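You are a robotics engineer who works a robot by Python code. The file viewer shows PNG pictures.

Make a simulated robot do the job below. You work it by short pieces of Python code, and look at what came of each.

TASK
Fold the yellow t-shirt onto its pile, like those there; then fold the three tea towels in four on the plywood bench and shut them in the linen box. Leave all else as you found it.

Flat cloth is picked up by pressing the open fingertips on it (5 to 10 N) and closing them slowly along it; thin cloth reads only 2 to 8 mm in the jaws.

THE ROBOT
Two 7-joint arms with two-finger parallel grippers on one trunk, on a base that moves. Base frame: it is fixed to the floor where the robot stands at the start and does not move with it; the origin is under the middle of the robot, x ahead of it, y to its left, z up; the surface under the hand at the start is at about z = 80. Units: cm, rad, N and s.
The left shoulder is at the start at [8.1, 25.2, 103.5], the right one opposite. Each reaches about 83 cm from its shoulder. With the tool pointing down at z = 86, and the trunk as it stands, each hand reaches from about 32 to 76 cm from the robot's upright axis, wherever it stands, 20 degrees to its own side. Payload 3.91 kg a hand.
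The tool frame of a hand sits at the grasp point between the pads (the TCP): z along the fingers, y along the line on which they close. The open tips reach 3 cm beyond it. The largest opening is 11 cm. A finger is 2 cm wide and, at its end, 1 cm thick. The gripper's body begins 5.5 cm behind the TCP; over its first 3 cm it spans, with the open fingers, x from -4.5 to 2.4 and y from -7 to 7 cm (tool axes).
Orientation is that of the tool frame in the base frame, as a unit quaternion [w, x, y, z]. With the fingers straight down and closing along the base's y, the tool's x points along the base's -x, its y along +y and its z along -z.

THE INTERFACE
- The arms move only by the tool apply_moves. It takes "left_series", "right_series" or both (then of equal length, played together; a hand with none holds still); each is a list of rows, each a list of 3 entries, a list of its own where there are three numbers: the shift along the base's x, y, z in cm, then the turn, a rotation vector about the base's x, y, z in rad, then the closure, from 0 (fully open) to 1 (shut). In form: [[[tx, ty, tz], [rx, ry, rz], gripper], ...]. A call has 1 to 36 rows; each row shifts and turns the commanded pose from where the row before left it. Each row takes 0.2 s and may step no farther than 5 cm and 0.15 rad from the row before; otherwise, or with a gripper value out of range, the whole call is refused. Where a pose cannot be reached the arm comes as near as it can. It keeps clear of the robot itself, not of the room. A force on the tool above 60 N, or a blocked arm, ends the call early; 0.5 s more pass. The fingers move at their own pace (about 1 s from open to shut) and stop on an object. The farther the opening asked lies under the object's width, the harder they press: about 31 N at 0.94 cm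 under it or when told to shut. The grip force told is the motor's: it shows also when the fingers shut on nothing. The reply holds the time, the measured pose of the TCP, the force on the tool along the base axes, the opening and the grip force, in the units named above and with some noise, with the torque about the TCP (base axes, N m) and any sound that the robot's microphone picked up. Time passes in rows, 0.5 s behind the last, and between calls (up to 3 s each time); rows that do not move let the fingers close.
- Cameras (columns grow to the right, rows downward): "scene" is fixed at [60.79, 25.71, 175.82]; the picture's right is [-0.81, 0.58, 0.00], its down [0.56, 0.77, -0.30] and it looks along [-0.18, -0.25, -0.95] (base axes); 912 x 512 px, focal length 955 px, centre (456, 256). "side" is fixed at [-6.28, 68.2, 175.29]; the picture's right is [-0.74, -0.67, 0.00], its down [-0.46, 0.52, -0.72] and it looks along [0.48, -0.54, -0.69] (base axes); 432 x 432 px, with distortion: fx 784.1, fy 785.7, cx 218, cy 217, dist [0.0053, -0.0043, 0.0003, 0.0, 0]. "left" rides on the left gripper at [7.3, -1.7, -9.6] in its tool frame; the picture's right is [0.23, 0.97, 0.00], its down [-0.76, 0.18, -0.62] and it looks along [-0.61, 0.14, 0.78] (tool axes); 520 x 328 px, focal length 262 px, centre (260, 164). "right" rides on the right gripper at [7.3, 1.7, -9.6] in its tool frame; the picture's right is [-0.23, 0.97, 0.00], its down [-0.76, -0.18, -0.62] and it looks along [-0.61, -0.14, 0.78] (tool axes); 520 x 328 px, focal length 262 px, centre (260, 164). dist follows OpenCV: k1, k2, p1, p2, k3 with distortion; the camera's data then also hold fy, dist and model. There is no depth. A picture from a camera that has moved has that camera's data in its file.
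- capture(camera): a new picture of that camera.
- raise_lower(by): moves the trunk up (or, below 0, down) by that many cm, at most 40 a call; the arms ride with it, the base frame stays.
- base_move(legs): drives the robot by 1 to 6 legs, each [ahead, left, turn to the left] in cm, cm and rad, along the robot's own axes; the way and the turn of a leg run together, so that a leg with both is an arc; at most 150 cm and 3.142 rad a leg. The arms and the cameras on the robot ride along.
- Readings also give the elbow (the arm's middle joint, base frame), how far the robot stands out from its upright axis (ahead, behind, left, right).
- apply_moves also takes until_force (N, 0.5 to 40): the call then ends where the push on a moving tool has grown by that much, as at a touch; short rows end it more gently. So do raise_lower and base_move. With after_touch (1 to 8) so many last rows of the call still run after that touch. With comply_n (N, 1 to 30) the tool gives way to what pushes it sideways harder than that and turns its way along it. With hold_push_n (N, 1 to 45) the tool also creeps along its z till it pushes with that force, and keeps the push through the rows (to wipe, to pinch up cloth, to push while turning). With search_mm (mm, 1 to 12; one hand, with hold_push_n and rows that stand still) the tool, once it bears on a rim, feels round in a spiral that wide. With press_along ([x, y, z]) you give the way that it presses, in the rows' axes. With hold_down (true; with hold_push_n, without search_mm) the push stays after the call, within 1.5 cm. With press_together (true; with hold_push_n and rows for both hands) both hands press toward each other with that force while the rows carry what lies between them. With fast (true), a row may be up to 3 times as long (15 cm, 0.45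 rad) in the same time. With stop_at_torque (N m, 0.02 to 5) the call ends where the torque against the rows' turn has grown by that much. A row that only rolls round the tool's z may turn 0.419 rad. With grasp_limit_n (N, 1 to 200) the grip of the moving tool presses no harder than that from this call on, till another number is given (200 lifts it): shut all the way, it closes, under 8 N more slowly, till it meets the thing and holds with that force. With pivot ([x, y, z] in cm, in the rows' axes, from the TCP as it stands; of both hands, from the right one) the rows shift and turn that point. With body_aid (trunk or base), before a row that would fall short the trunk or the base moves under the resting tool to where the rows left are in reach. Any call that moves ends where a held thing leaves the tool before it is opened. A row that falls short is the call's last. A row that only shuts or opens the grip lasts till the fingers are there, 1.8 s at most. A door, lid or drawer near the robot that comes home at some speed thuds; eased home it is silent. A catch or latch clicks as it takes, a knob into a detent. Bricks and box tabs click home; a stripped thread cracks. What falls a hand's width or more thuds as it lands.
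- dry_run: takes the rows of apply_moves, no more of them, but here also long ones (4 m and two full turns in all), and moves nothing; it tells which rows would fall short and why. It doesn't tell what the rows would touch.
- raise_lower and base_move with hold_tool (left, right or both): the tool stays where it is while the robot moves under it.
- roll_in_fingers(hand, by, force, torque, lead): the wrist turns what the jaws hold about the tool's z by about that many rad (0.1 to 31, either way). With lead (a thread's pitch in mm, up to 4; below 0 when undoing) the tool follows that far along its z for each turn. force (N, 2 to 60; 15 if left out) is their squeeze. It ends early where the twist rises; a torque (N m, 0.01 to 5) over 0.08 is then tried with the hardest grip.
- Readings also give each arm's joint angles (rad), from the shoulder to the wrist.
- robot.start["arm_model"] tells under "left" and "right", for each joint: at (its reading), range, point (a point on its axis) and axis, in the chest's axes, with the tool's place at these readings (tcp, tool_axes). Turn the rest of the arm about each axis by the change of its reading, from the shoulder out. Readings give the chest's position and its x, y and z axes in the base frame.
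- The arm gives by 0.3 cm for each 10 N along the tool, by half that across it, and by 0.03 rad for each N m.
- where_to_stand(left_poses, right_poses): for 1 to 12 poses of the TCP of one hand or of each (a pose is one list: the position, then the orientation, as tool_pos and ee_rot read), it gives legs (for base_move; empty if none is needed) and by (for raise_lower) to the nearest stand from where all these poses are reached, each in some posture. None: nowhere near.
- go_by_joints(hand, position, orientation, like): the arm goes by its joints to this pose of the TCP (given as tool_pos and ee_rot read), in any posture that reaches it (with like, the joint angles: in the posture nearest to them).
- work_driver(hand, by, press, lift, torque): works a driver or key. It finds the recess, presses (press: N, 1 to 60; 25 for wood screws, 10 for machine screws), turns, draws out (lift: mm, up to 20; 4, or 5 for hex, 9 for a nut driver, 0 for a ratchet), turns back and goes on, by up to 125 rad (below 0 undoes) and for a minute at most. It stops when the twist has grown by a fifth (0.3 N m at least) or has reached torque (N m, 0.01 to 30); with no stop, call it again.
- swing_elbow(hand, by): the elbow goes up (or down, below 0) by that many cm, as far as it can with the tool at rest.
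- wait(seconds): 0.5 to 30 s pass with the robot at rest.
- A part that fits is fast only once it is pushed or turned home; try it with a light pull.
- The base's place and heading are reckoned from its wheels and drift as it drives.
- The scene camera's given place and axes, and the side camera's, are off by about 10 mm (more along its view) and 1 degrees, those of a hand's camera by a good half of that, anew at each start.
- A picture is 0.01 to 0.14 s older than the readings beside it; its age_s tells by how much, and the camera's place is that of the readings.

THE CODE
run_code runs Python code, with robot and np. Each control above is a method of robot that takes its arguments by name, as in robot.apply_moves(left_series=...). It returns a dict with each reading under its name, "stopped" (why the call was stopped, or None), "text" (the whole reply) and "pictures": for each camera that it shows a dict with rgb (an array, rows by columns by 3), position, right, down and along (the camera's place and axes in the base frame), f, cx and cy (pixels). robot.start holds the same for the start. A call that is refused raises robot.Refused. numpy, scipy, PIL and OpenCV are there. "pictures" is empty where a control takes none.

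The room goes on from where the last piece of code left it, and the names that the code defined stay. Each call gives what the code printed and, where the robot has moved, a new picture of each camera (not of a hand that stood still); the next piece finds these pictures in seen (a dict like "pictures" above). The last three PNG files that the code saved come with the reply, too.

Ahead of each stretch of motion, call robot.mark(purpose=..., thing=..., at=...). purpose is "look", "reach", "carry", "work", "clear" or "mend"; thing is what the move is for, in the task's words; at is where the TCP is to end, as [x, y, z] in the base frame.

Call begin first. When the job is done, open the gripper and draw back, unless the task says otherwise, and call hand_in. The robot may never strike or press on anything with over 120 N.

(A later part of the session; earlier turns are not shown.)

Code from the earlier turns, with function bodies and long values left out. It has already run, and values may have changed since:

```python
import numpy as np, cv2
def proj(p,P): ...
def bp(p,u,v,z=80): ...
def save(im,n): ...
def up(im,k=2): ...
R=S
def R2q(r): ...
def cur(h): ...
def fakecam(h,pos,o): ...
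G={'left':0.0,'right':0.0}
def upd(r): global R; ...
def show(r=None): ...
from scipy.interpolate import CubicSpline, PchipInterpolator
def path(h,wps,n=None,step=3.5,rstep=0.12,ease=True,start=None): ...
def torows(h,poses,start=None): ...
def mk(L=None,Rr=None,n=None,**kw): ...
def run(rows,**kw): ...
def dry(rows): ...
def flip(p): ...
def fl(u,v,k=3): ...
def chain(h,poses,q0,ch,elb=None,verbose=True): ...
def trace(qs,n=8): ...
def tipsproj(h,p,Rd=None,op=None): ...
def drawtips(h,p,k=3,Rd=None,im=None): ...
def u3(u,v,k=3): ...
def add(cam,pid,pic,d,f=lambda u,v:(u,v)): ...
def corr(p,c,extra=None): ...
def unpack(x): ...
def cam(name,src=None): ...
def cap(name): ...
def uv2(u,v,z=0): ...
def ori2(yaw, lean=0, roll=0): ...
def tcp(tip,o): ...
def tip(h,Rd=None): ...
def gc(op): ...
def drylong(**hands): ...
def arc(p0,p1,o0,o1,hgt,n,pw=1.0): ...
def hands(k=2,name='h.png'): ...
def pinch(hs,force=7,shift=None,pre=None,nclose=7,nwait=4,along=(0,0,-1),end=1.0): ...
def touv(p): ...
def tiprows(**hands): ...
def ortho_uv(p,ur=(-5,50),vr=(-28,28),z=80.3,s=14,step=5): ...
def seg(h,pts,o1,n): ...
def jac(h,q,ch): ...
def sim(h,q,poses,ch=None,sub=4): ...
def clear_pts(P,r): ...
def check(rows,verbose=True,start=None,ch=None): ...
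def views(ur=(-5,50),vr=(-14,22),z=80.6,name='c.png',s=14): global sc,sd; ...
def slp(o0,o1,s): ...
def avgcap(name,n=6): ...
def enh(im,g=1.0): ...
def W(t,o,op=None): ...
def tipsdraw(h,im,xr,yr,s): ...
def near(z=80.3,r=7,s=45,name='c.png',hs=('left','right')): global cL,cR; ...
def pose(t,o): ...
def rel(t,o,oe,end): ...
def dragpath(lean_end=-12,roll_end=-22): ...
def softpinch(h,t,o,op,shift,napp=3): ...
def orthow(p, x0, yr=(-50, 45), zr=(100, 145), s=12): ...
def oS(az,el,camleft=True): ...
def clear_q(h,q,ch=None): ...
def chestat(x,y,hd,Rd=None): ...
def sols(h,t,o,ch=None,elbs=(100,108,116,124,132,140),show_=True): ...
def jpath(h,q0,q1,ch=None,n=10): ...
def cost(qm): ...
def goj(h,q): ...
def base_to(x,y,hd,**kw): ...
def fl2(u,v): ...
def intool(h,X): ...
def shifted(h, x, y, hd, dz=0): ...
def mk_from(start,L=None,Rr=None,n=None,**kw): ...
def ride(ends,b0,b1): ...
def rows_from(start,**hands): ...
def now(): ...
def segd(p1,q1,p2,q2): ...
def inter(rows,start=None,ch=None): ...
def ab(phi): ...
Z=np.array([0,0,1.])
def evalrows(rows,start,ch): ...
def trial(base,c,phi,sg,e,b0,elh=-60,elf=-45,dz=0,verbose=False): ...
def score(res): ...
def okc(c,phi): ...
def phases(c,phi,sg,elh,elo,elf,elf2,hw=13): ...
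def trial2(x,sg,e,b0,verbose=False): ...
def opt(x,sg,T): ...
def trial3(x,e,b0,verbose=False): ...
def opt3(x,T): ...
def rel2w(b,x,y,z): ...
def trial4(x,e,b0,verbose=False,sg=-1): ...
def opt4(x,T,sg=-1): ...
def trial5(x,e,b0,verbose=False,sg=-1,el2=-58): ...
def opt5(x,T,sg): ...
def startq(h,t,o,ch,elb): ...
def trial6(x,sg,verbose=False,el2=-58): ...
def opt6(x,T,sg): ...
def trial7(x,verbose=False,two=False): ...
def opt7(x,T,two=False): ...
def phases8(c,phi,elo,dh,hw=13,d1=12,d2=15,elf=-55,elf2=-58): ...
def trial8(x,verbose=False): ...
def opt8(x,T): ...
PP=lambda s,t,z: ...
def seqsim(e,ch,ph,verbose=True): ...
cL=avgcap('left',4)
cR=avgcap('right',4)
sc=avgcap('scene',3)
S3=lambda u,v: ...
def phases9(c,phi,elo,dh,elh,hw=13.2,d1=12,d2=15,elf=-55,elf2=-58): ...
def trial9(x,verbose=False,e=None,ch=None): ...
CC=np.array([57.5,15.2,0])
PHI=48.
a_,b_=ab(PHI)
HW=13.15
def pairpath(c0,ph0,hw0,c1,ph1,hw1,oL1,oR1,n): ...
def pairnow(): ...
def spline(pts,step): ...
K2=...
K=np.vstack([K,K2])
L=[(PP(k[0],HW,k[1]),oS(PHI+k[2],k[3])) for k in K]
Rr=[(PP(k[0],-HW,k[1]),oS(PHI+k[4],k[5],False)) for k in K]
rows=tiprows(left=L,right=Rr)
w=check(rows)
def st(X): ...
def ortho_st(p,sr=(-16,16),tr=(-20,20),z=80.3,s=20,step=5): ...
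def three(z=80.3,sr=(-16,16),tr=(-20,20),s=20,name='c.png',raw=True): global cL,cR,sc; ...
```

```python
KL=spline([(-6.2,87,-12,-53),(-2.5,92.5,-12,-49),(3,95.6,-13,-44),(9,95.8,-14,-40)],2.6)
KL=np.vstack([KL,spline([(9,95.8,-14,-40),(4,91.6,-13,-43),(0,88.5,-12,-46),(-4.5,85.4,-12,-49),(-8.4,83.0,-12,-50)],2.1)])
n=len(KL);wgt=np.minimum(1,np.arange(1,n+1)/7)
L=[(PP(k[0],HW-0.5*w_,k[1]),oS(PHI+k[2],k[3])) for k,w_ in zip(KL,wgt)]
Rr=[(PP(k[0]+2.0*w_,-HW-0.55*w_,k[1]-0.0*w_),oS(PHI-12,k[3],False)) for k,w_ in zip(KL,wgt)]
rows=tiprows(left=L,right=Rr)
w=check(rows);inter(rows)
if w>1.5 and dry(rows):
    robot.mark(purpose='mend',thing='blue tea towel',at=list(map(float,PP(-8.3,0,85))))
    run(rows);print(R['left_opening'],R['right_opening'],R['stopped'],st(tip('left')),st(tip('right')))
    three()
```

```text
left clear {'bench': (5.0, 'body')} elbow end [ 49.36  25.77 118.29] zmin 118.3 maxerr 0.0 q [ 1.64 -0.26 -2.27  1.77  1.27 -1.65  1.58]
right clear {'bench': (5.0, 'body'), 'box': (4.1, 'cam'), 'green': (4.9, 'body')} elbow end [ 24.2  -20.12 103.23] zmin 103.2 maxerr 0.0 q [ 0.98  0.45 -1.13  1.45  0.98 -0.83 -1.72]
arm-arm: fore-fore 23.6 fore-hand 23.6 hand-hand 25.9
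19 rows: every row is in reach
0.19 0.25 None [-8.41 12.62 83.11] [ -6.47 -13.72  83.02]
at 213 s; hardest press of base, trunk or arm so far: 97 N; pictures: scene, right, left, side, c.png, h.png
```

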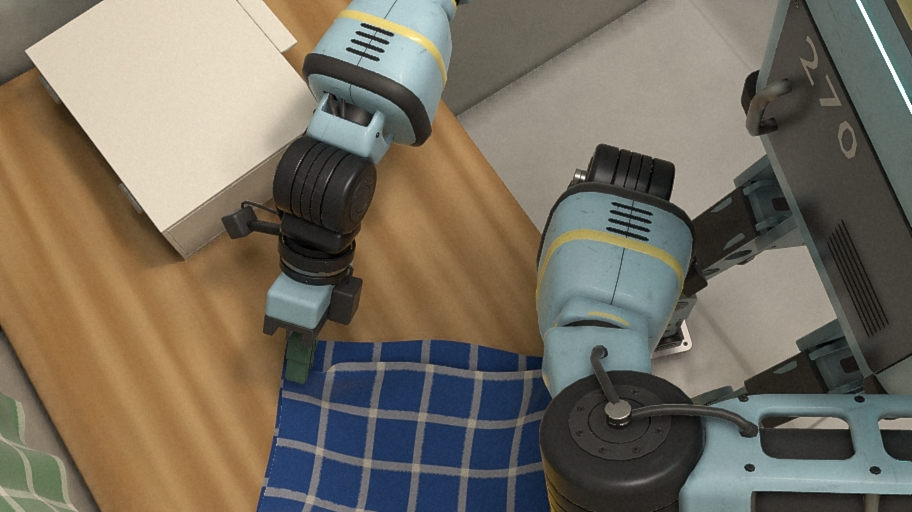

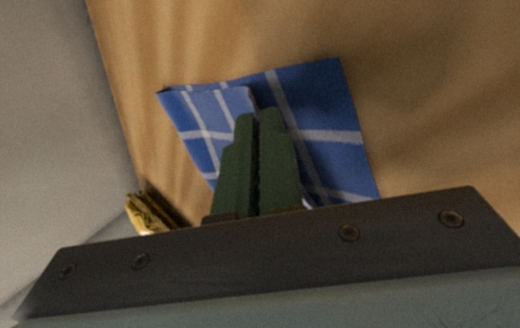

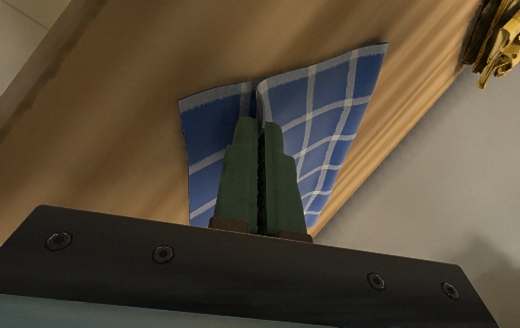

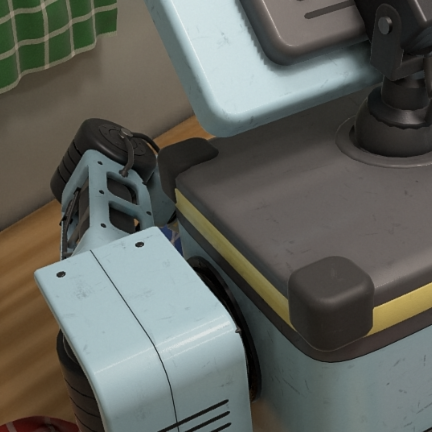

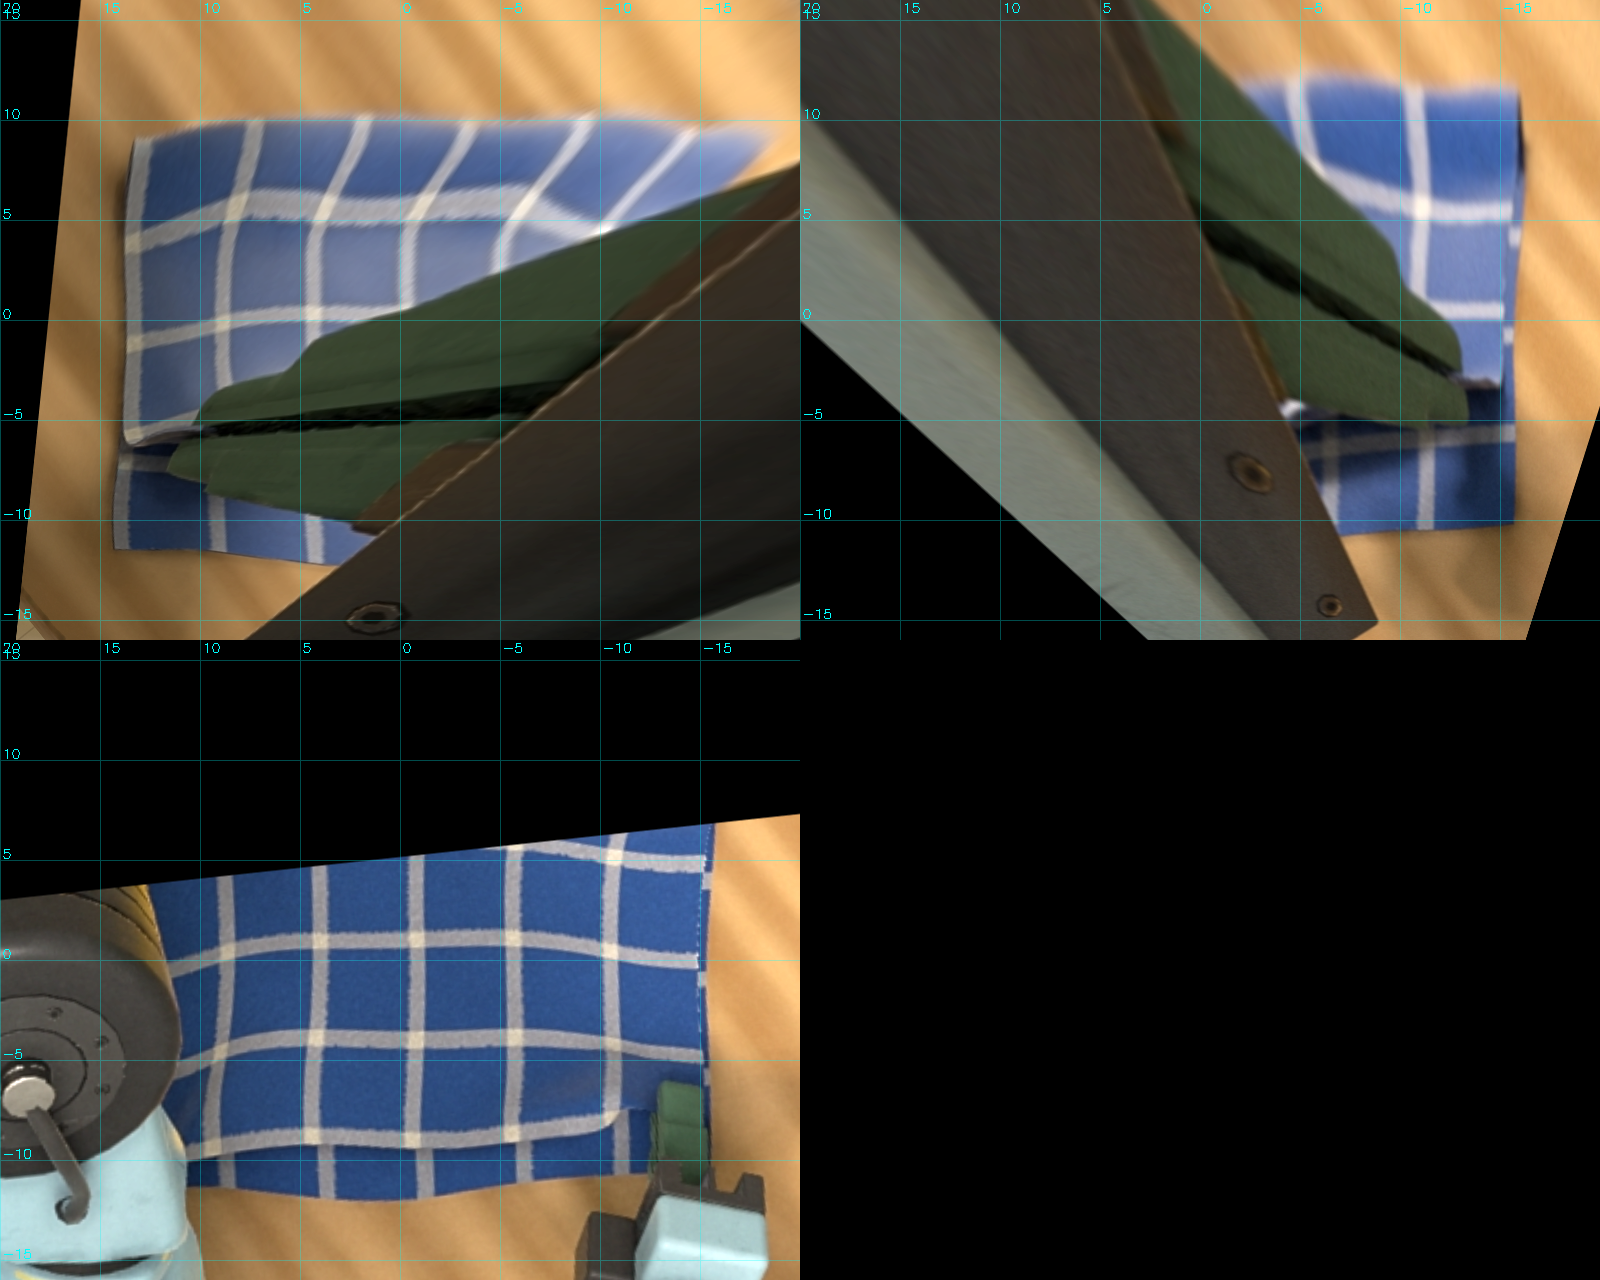

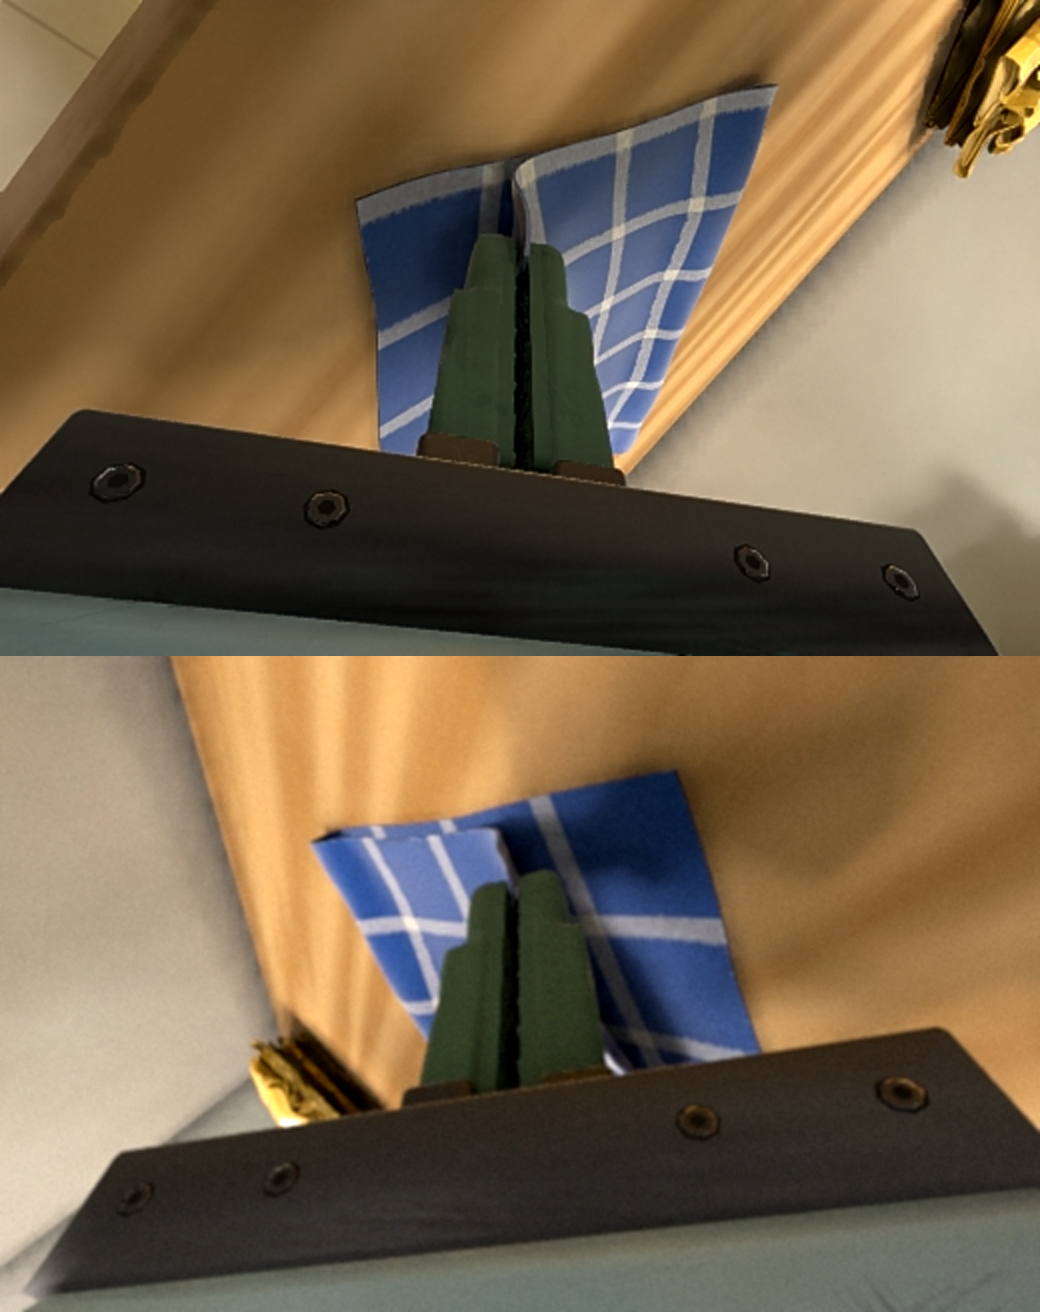

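```python
AZ2=PHI-90
oL1=oS(PHI-12,-48);oR1=oS(PHI-12,-48,False)
L=[(PP(-9.3,12.8,82.6),oL1,1),(PP(-10.0,12.85,82.3),oL1,1),(PP(-10.1,12.85,82.6),oL1,gc(1.6)),(PP(-10.5,12.85,83.5),oL1,gc(3.3)),(PP(-11.3,12.8,85),oL1,gc(3.3))]
Rr=[(PP(-7.4,-13.9,82.6),oR1,1),(PP(-8.1,-14.0,82.3),oR1,1),(PP(-8.3,-14,82.6),oR1,gc(1.6)),(PP(-8.9,-14,83.5),oR1,gc(3.3)),(PP(-9.9,-14,85),oR1,gc(3.3))]
rows=tiprows(left=L,right=Rr)
check(rows);e=check.ends;G0=dict(G);G['left']=G['right']=gc(3.3)
r2=mk_from(e,L=[W(PP(-9,10,90),oS(PHI-22,-58)),W(PP(1,-2,92),oS(PHI-60,-78)),W(PP(6.4,-13.3,84),oS(AZ2,-90))],Rr=[W(PP(-11.5,-14,89),oS(PHI-22,-58,False)),W(PP(-11,-14,89),oS(PHI-60,-78,False)),W(PP(-8.9,-13.3,84),oS(AZ2,-90,False))],step=3.8,rstep=0.13)
G.update(G0)
w=min(check(r2,start=e),5);inter(r2,e)
allr={k:rows[k]+r2[k] for k in rows}
if w>1.5 and dry(allr):
    robot.mark(purpose='clear',thing='blue tea towel',at=list(map(float,PP(-11,0,87))))
    run(rows)
    robot.mark(purpose='reach',thing='blue tea towel',at=list(map(float,PP(6.4,-13.3,83))))
    run(r2);print(R['stopped'],st(tip('left')),st(tip('right')),R['left_joint angles'],R['right_joint angles'])
    three(z=80.4)
```

```text
left clear {'bench': (3.9, 'body')} elbow end [ 48.05  24.46 117.37] zmin 116.0 maxerr 0.0 q [ 1.6  -0.3  -2.19  1.73  1.28 -1.78  1.57]
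right clear {'bench': (3.9, 'body'), 'box': (2.2, 'cam')} elbow end [ 21.43 -23.06 103.89] zmin 102.8 maxerr 0.0 q [ 0.96  0.57 -1.09  1.58  1.02 -0.82 -1.73]
left clear {'green': (2.1, 'wr')} elbow end [ 53.79  33.67 117.04] zmin 117.0 maxerr 0.0 q [ 1.58  0.03 -1.94  0.69  1.74 -1.19 -1.3 ]
right clear {'box': (5.5, 'cam')} elbow end [ 32.57 -11.25 105.8 ] zmin 104.7 maxerr 0.0 q [ 1.13  0.1  -0.99  1.1   0.79 -1.65 -0.41]
arm-arm: fore-fore 15.2 fore-hand 15.2 hand-hand 15.2
19 rows: every row is in reach
None [  6.42 -13.32  83.92] [ -8.84 -13.31  84.  ] [1.578, 0.033, -1.932, 0.689, 1.73, -1.187, -1.3] [1.131, 0.094, -0.991, 1.094, 0.777, -1.648, -0.407]
at 218 s; hardest press of base, trunk or arm so far: 97 N; pictures: scene, right, left, side, c.png, h.png
```

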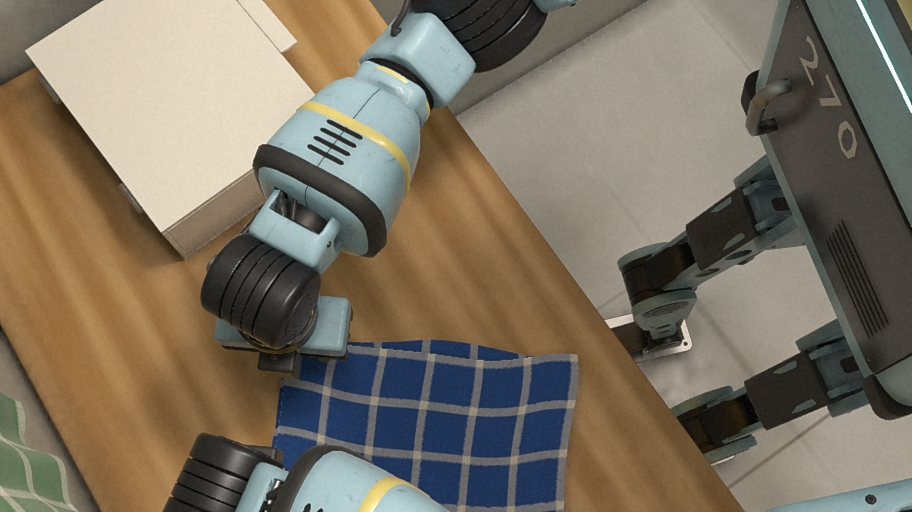

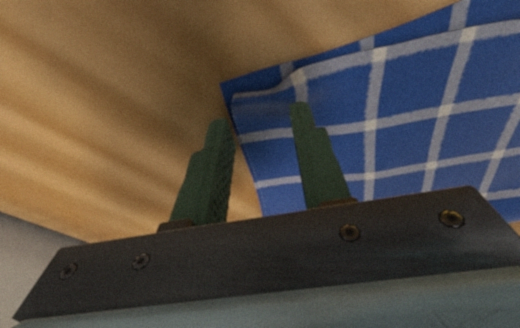

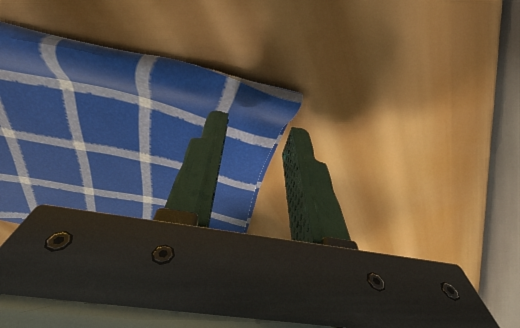

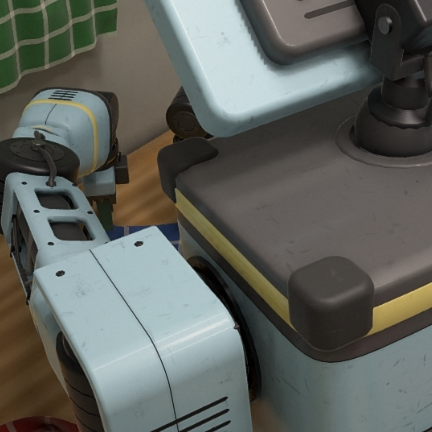

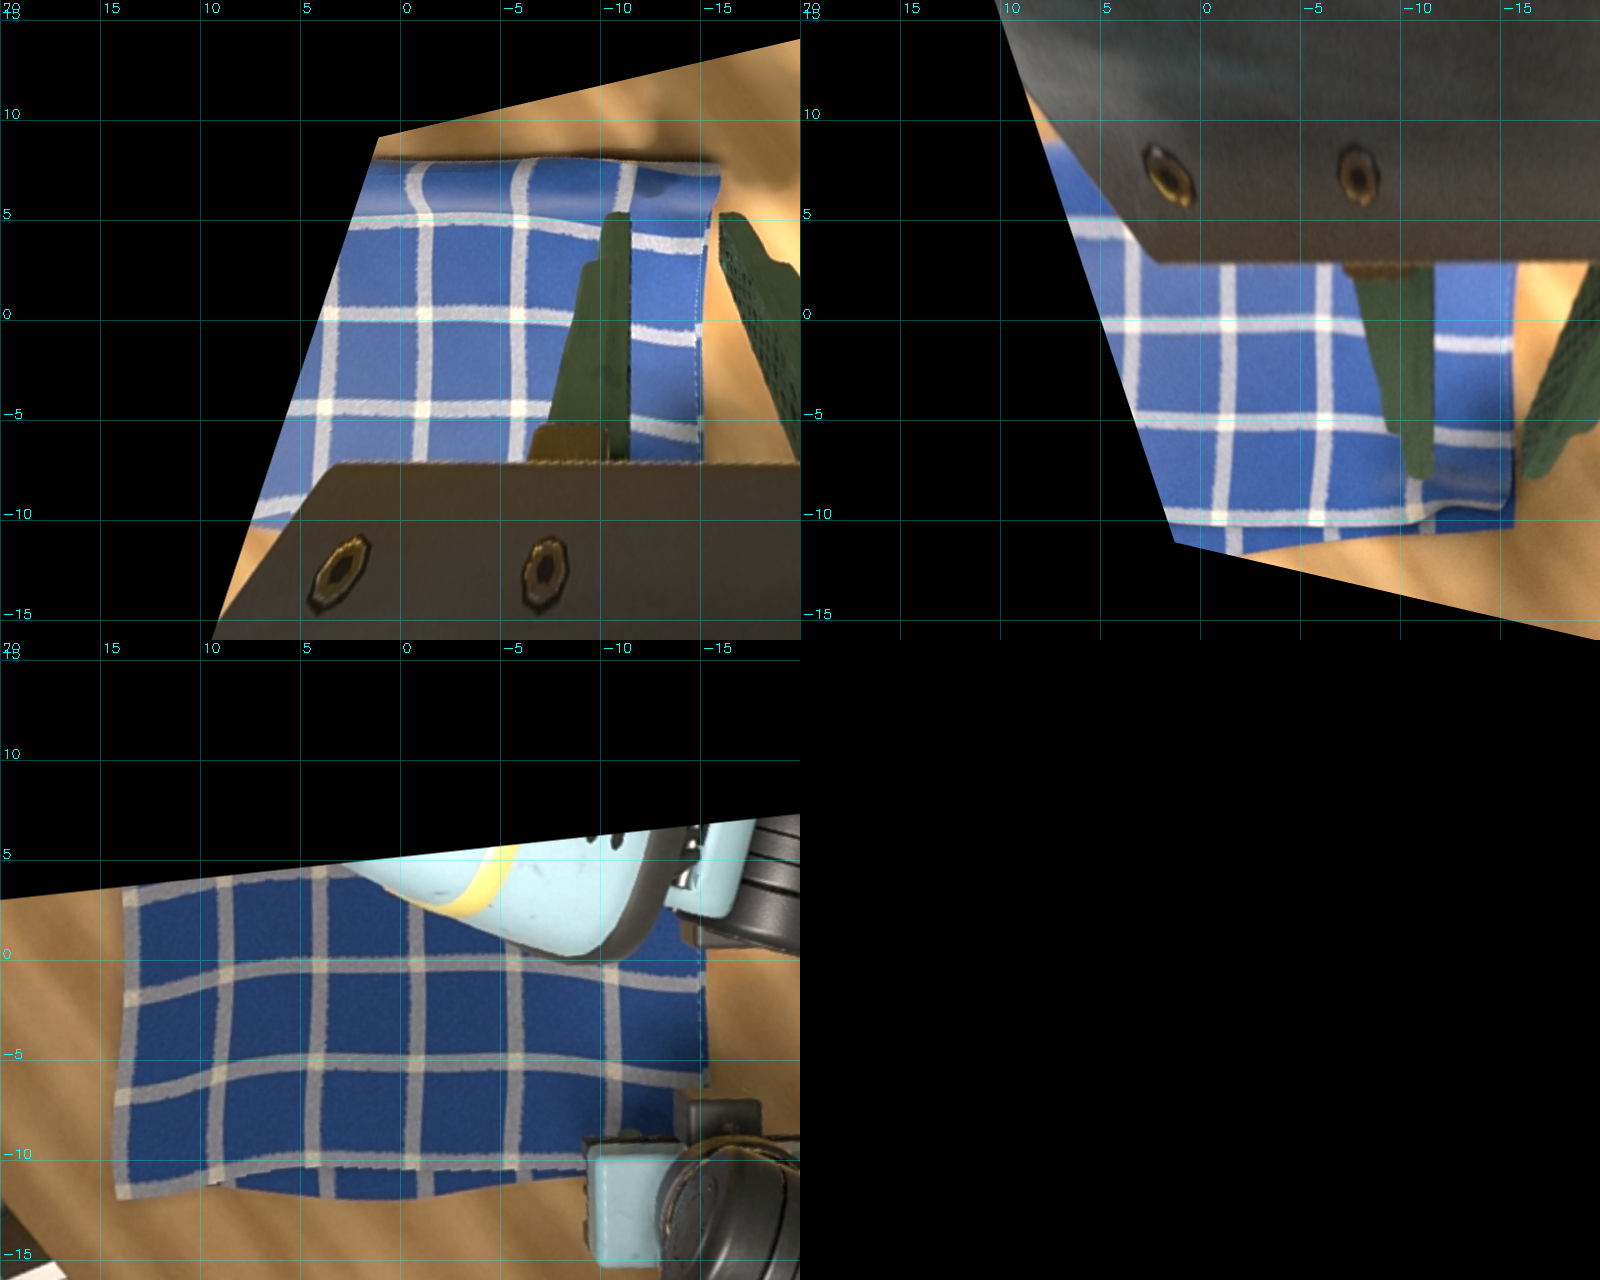

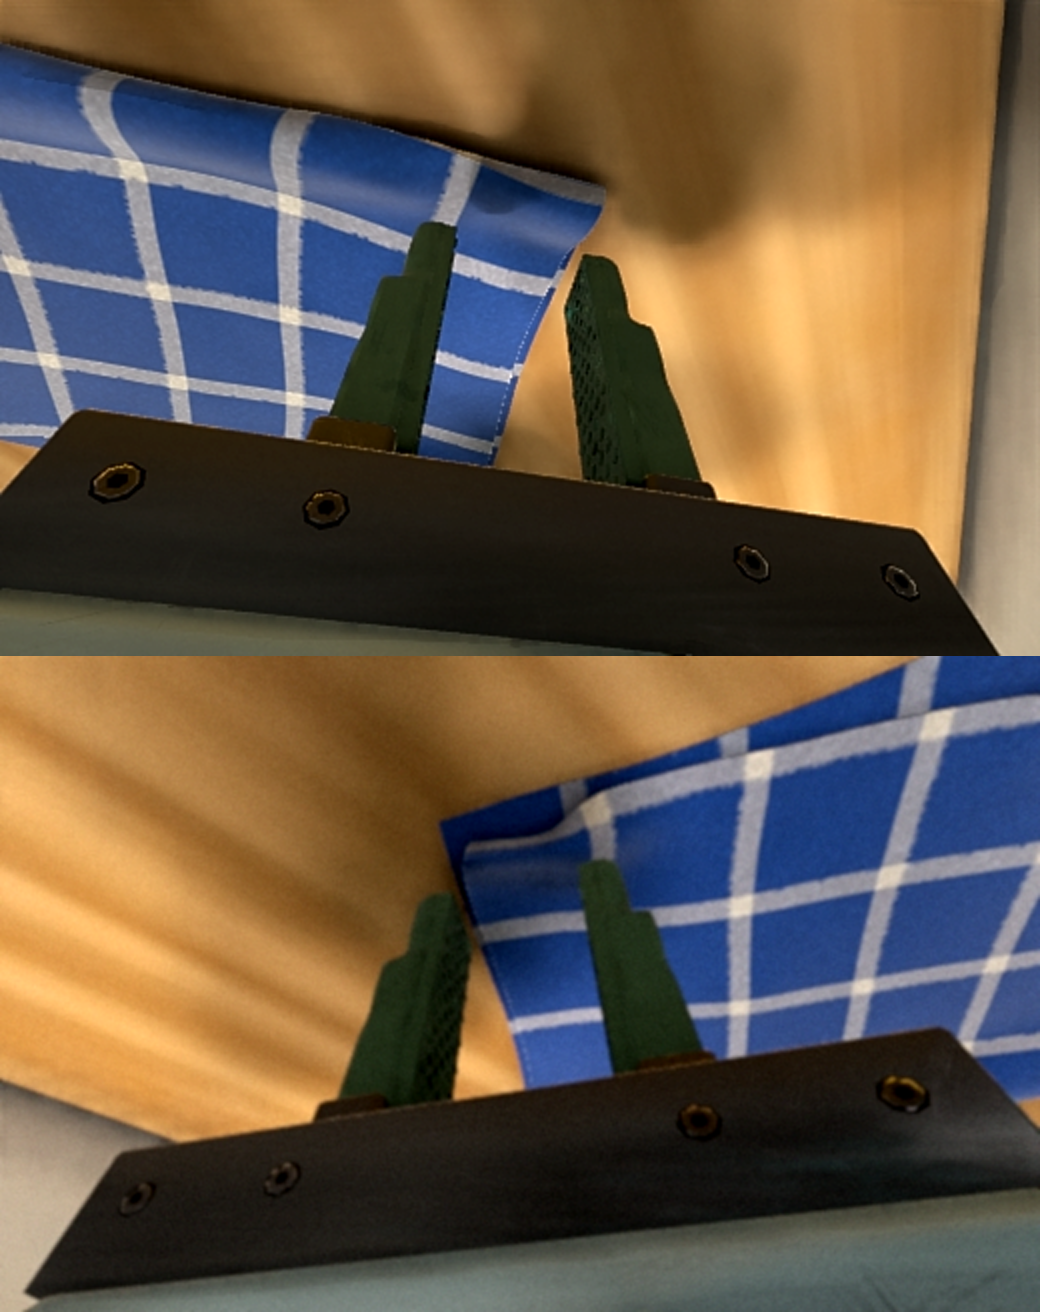

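```python
cR=avgcap('right',10)
save(up(enh(cR['rgb'][50:170,200:340]),8),'a.png')
print('R lower corner',st(bp(cR,220.5,82.5,80.15)),'edge',st(bp(cR,238,137,80.3)),st(bp(cR,255,185,80.3)))
print('L edge',st(bp(cL,279,143,80.4)),st(bp(cL,256,188,80.3)),'fold corner',st(bp(cL,302,95,80.7)))
```

```text
R lower corner [-10.28 -15.65  80.15] edge [ -6.1  -15.66  80.3 ] [ -1.11 -15.59  80.3 ]
L edge [  3.85 -15.47  80.4 ] [ -1.03 -14.84  80.3 ] fold corner [  7.87 -15.83  80.7 ]
at 218 s; hardest press of base, trunk or arm so far: 97 N; pictures: a.png
```

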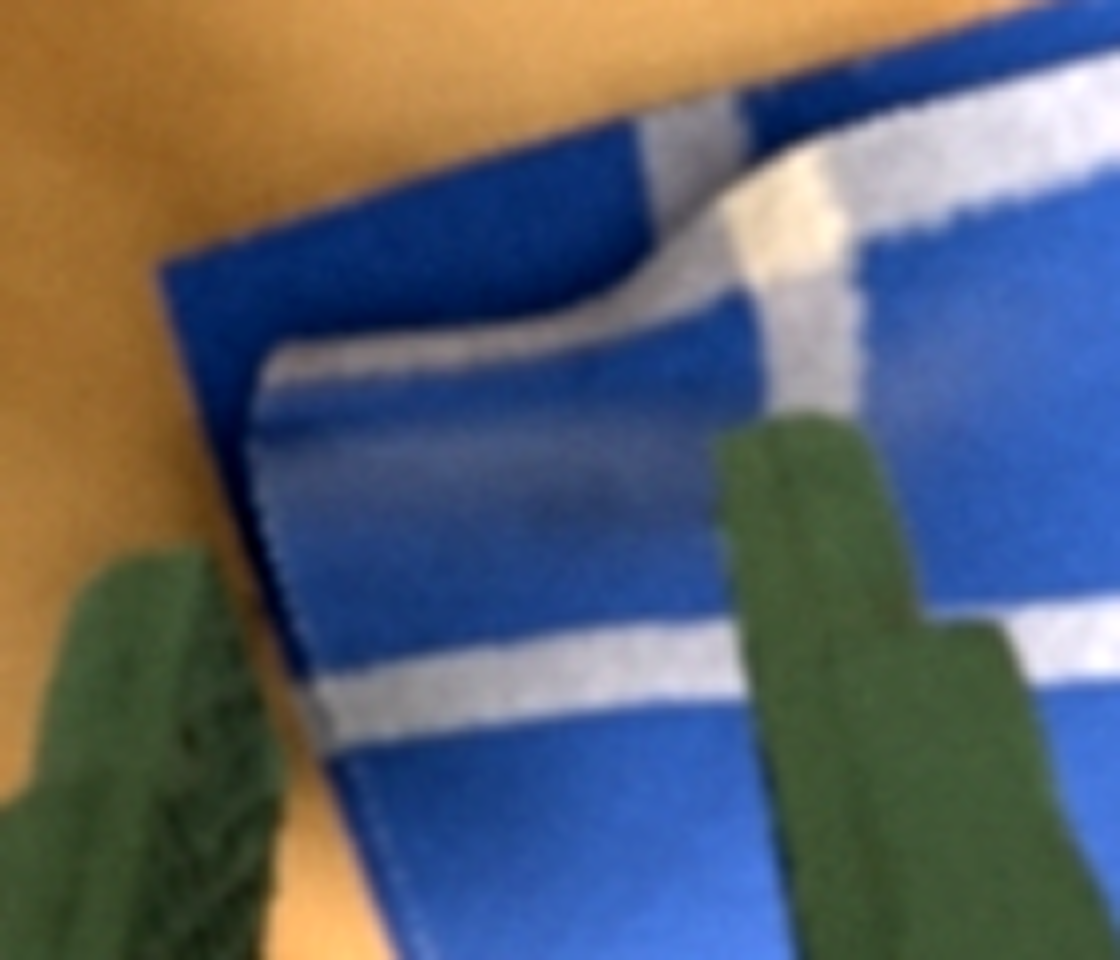

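```python
robot.mark(purpose='reach',thing='blue tea towel',at=list(map(float,PP(6.3,-13.2,83.2))))
pre={'left':PP(6.3,-13.15,81.5)-tip('left'),'right':PP(-8.1,-13.25,81.7)-tip('right')}
pinch(['left','right'],force=8,pre=pre,shift={h:0.8*b_ for h in pre},nclose=8)
print(R['left_opening'],R['right_opening'],R['stopped'],st(tip('left')),st(tip('right')),R['left_force'],R['right_force'])
hands()
```

```text
0.0 0.59 None [  6.2  -12.45  79.95] [ -7.93 -12.43  80.4 ] [-0.6, -1.2, 8.2] [0.4, 1.3, 7.9]
at 227 s; hardest press of base, trunk or arm so far: 97 N; pictures: scene, right, left, side, h.png
```

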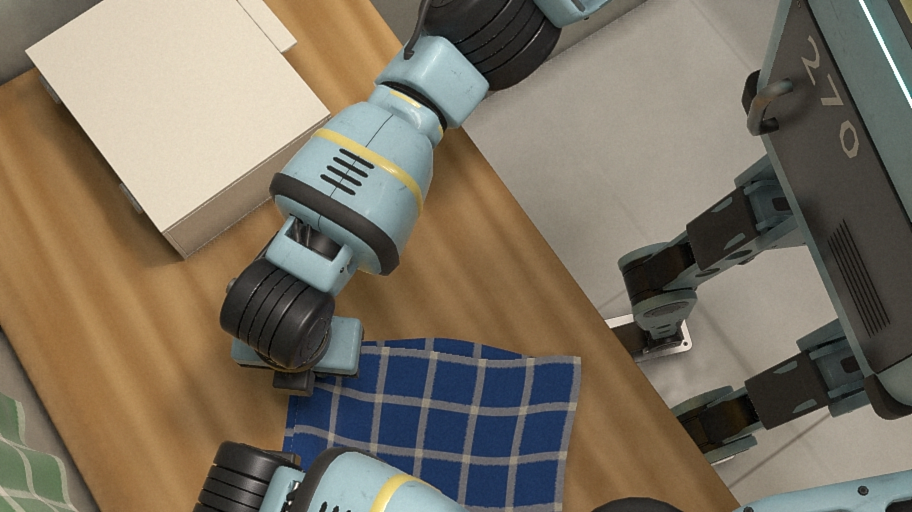

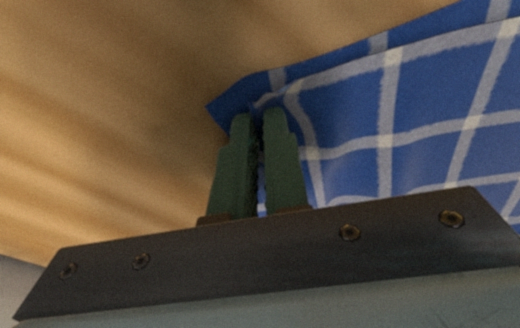

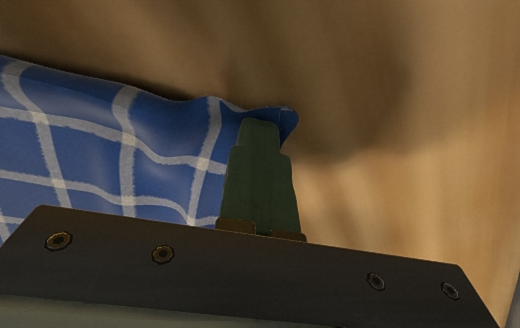

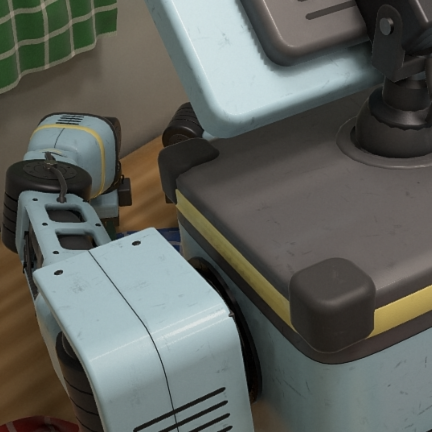

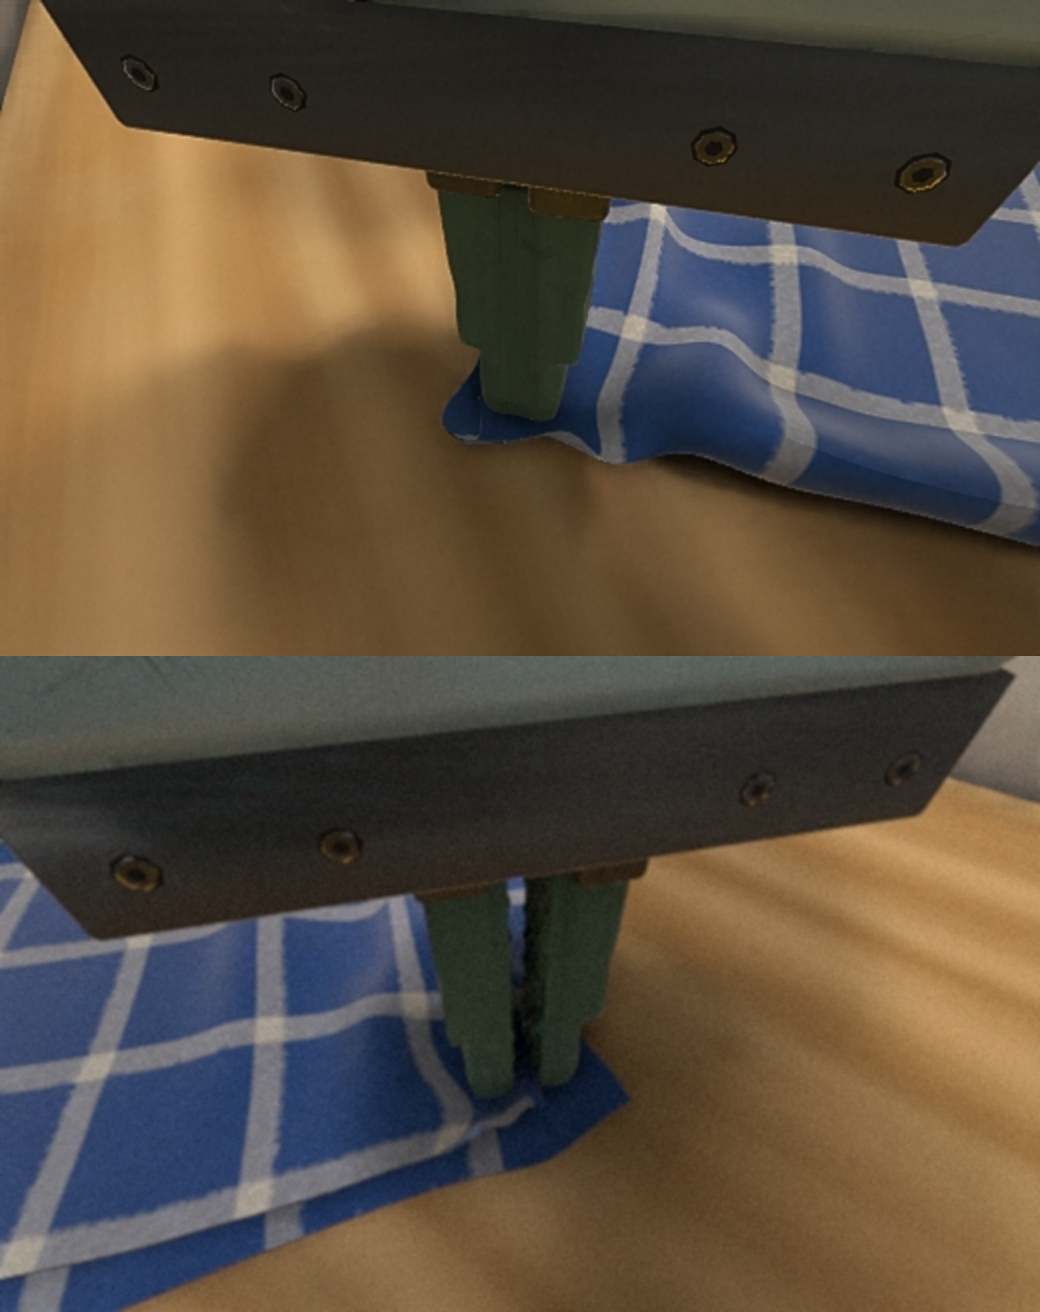

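```python
cR=avgcap('right',10);cL=avgcap('left',6)
save(up(enh(flip(cR)[160:280,190:340]),8),'a.png');save(up(enh(flip(cL)[150:270,200:370]),7),'b.png')
print('R lower corner',st(bp(cR,205,107,80.15)))
print('L corner',st(bp(cL,299,115,80.3)),st(bp(cL,285,106,80.3)))
save(np.hstack([ortho_st(cL,(-2,12),(-20,-4),80.3,45,2),ortho_st(cR,(-14,0),(-20,-4),80.3,45,2)]),'c.png')
```

```text
R lower corner [ -9.5  -15.17  80.15]
L corner [  7.99 -14.21  80.3 ] [  8.31 -13.37  80.3 ]
at 227 s; hardest press of base, trunk or arm so far: 97 N; pictures: a.png, b.png, c.png
```

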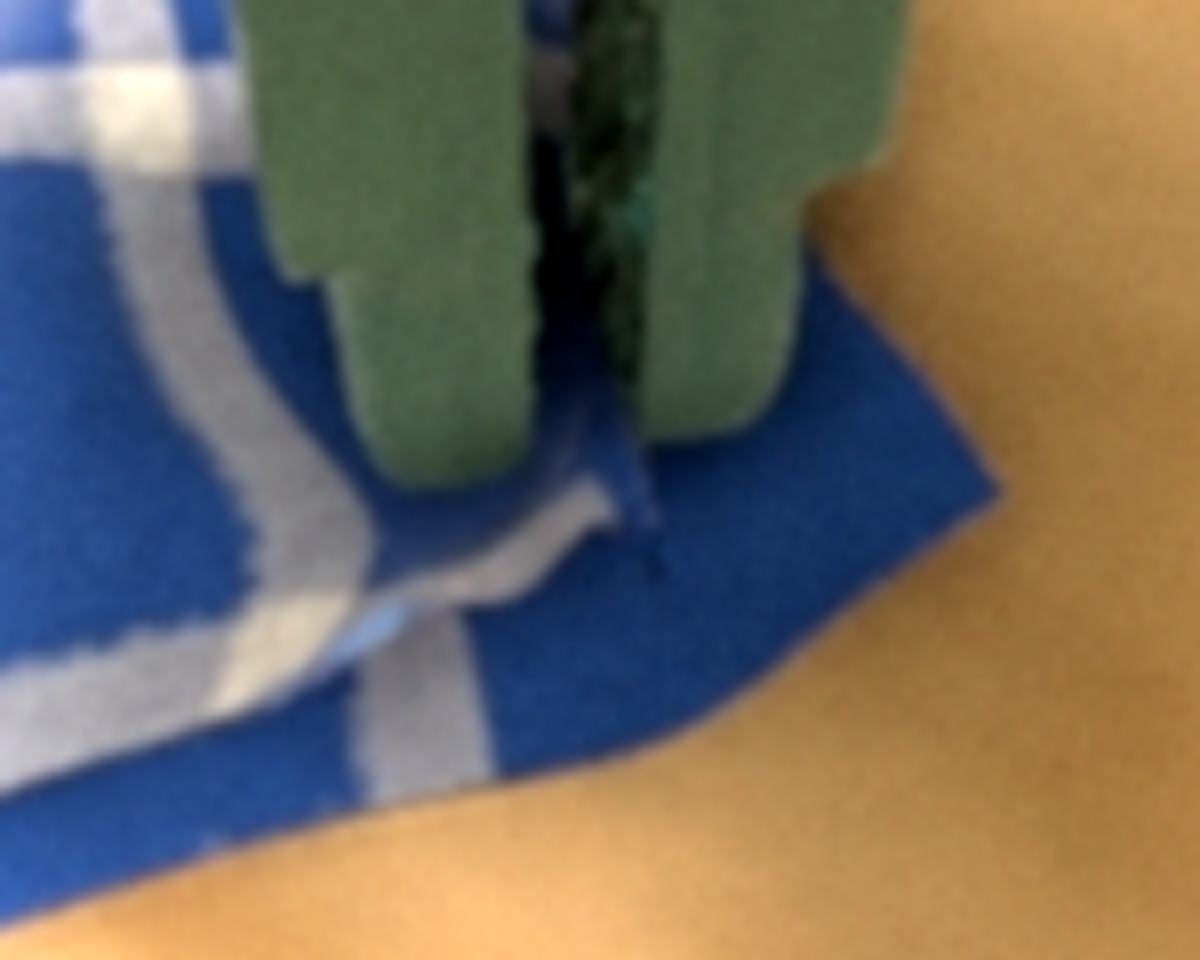

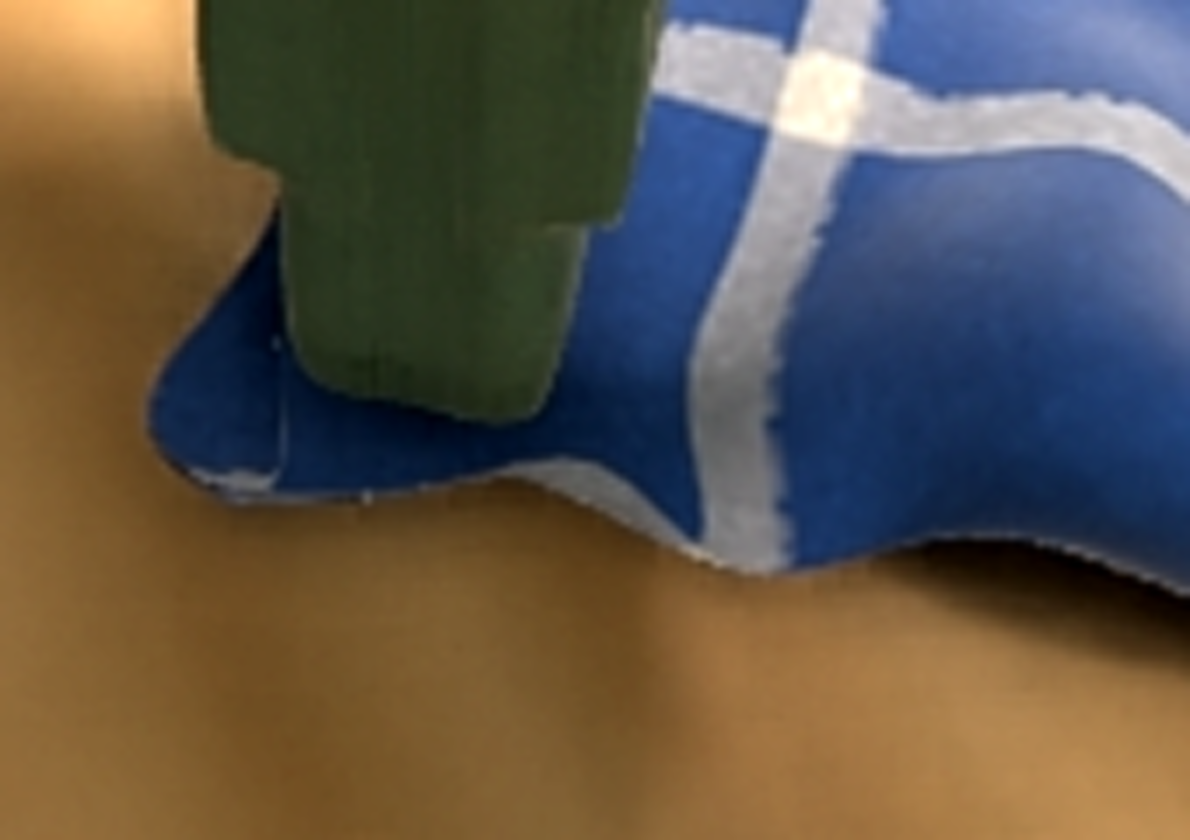

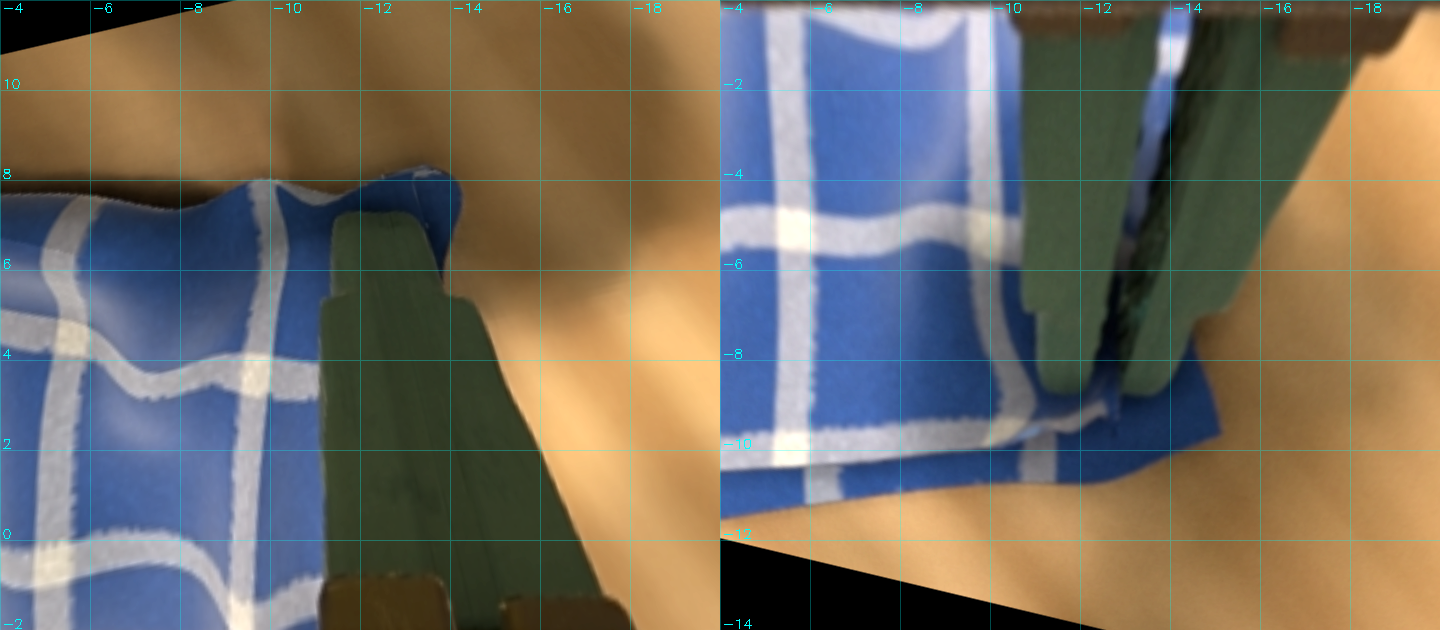

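```python
print(R['left_wrist_torque'],R['right_wrist_torque'])
ws={}
for h in('left','right'):
    t0=tip(h);o=cur(h)[1]
    ws[h]=[(t0-0.8*b_*i/4+Z*0.15,o,gc(3.3*i/4)) for i in range(1,5)]+[(t0-0.8*b_+Z*0.2,o,gc(3.3)),(t0-1.2*b_+Z*1.6,o,gc(3.3)),(t0-1.7*b_+Z*2.6,o,gc(4.4))]
rows=tiprows(**ws)
robot.mark(purpose='mend',thing='blue tea towel',at=list(map(float,tcp(ws['right'][-1][0],cur('right')[1]))))
run(rows);print(R['stopped'],st(tip('left')),st(tip('right')),R['left_wrist_torque'],R['right_wrist_torque'],R['left_force'],R['right_force'])
def foot(h,im,sr,tr,s):
    o=cur(h)[1];op=R[h+'_opening']
    for sg in(-1,1):
        pts=[st(tip(h)+o.apply([x,sg*(op/2+y),0])) for x,y in((-1,0),(1,0),(1,1),(-1,1))]
        cv2.polylines(im,[np.array([[(tr[1]-p[1])*s,(sr[1]-p[0])*s] for p in pts],np.int32)],True,(255,0,0),1)
    return im
def close2(z=80.4,r=7,s=50,hs=('left','right')):
    global cL,cR
    ims=[];raw=[]
    for h in hs:
        p=avgcap(h,6);globals()['c'+h[0].upper()]=p;c=np.round(st(tip(h)));sr=(c[0]-r,c[0]+r);tr=(c[1]-r,c[1]+r)
        ims.append(foot(h,ortho_st(p,sr,tr,z,s,2),sr,tr,s)[:2*r*s,:2*r*s]);raw.append(up(enh(flip(p)[120:328,110:410]),3))
    save(np.hstack(ims),'c.png');save(np.hstack(raw),'h.png')
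close2()
```

```text
[-0.03, -0.03, -0.01] [-0.04, -0.05, 0.01]
None [  6.33 -14.02  82.17] [ -8.1  -14.09  82.47] [-0.04, -0.05, 0.0] [-0.05, -0.02, 0.0] [-0.3, 0.3, 0.1] [-0.1, 0.5, -0.2]
at 230 s; hardest press of base, trunk or arm so far: 97 N; pictures: scene, right, left, side, c.png, h.png
```

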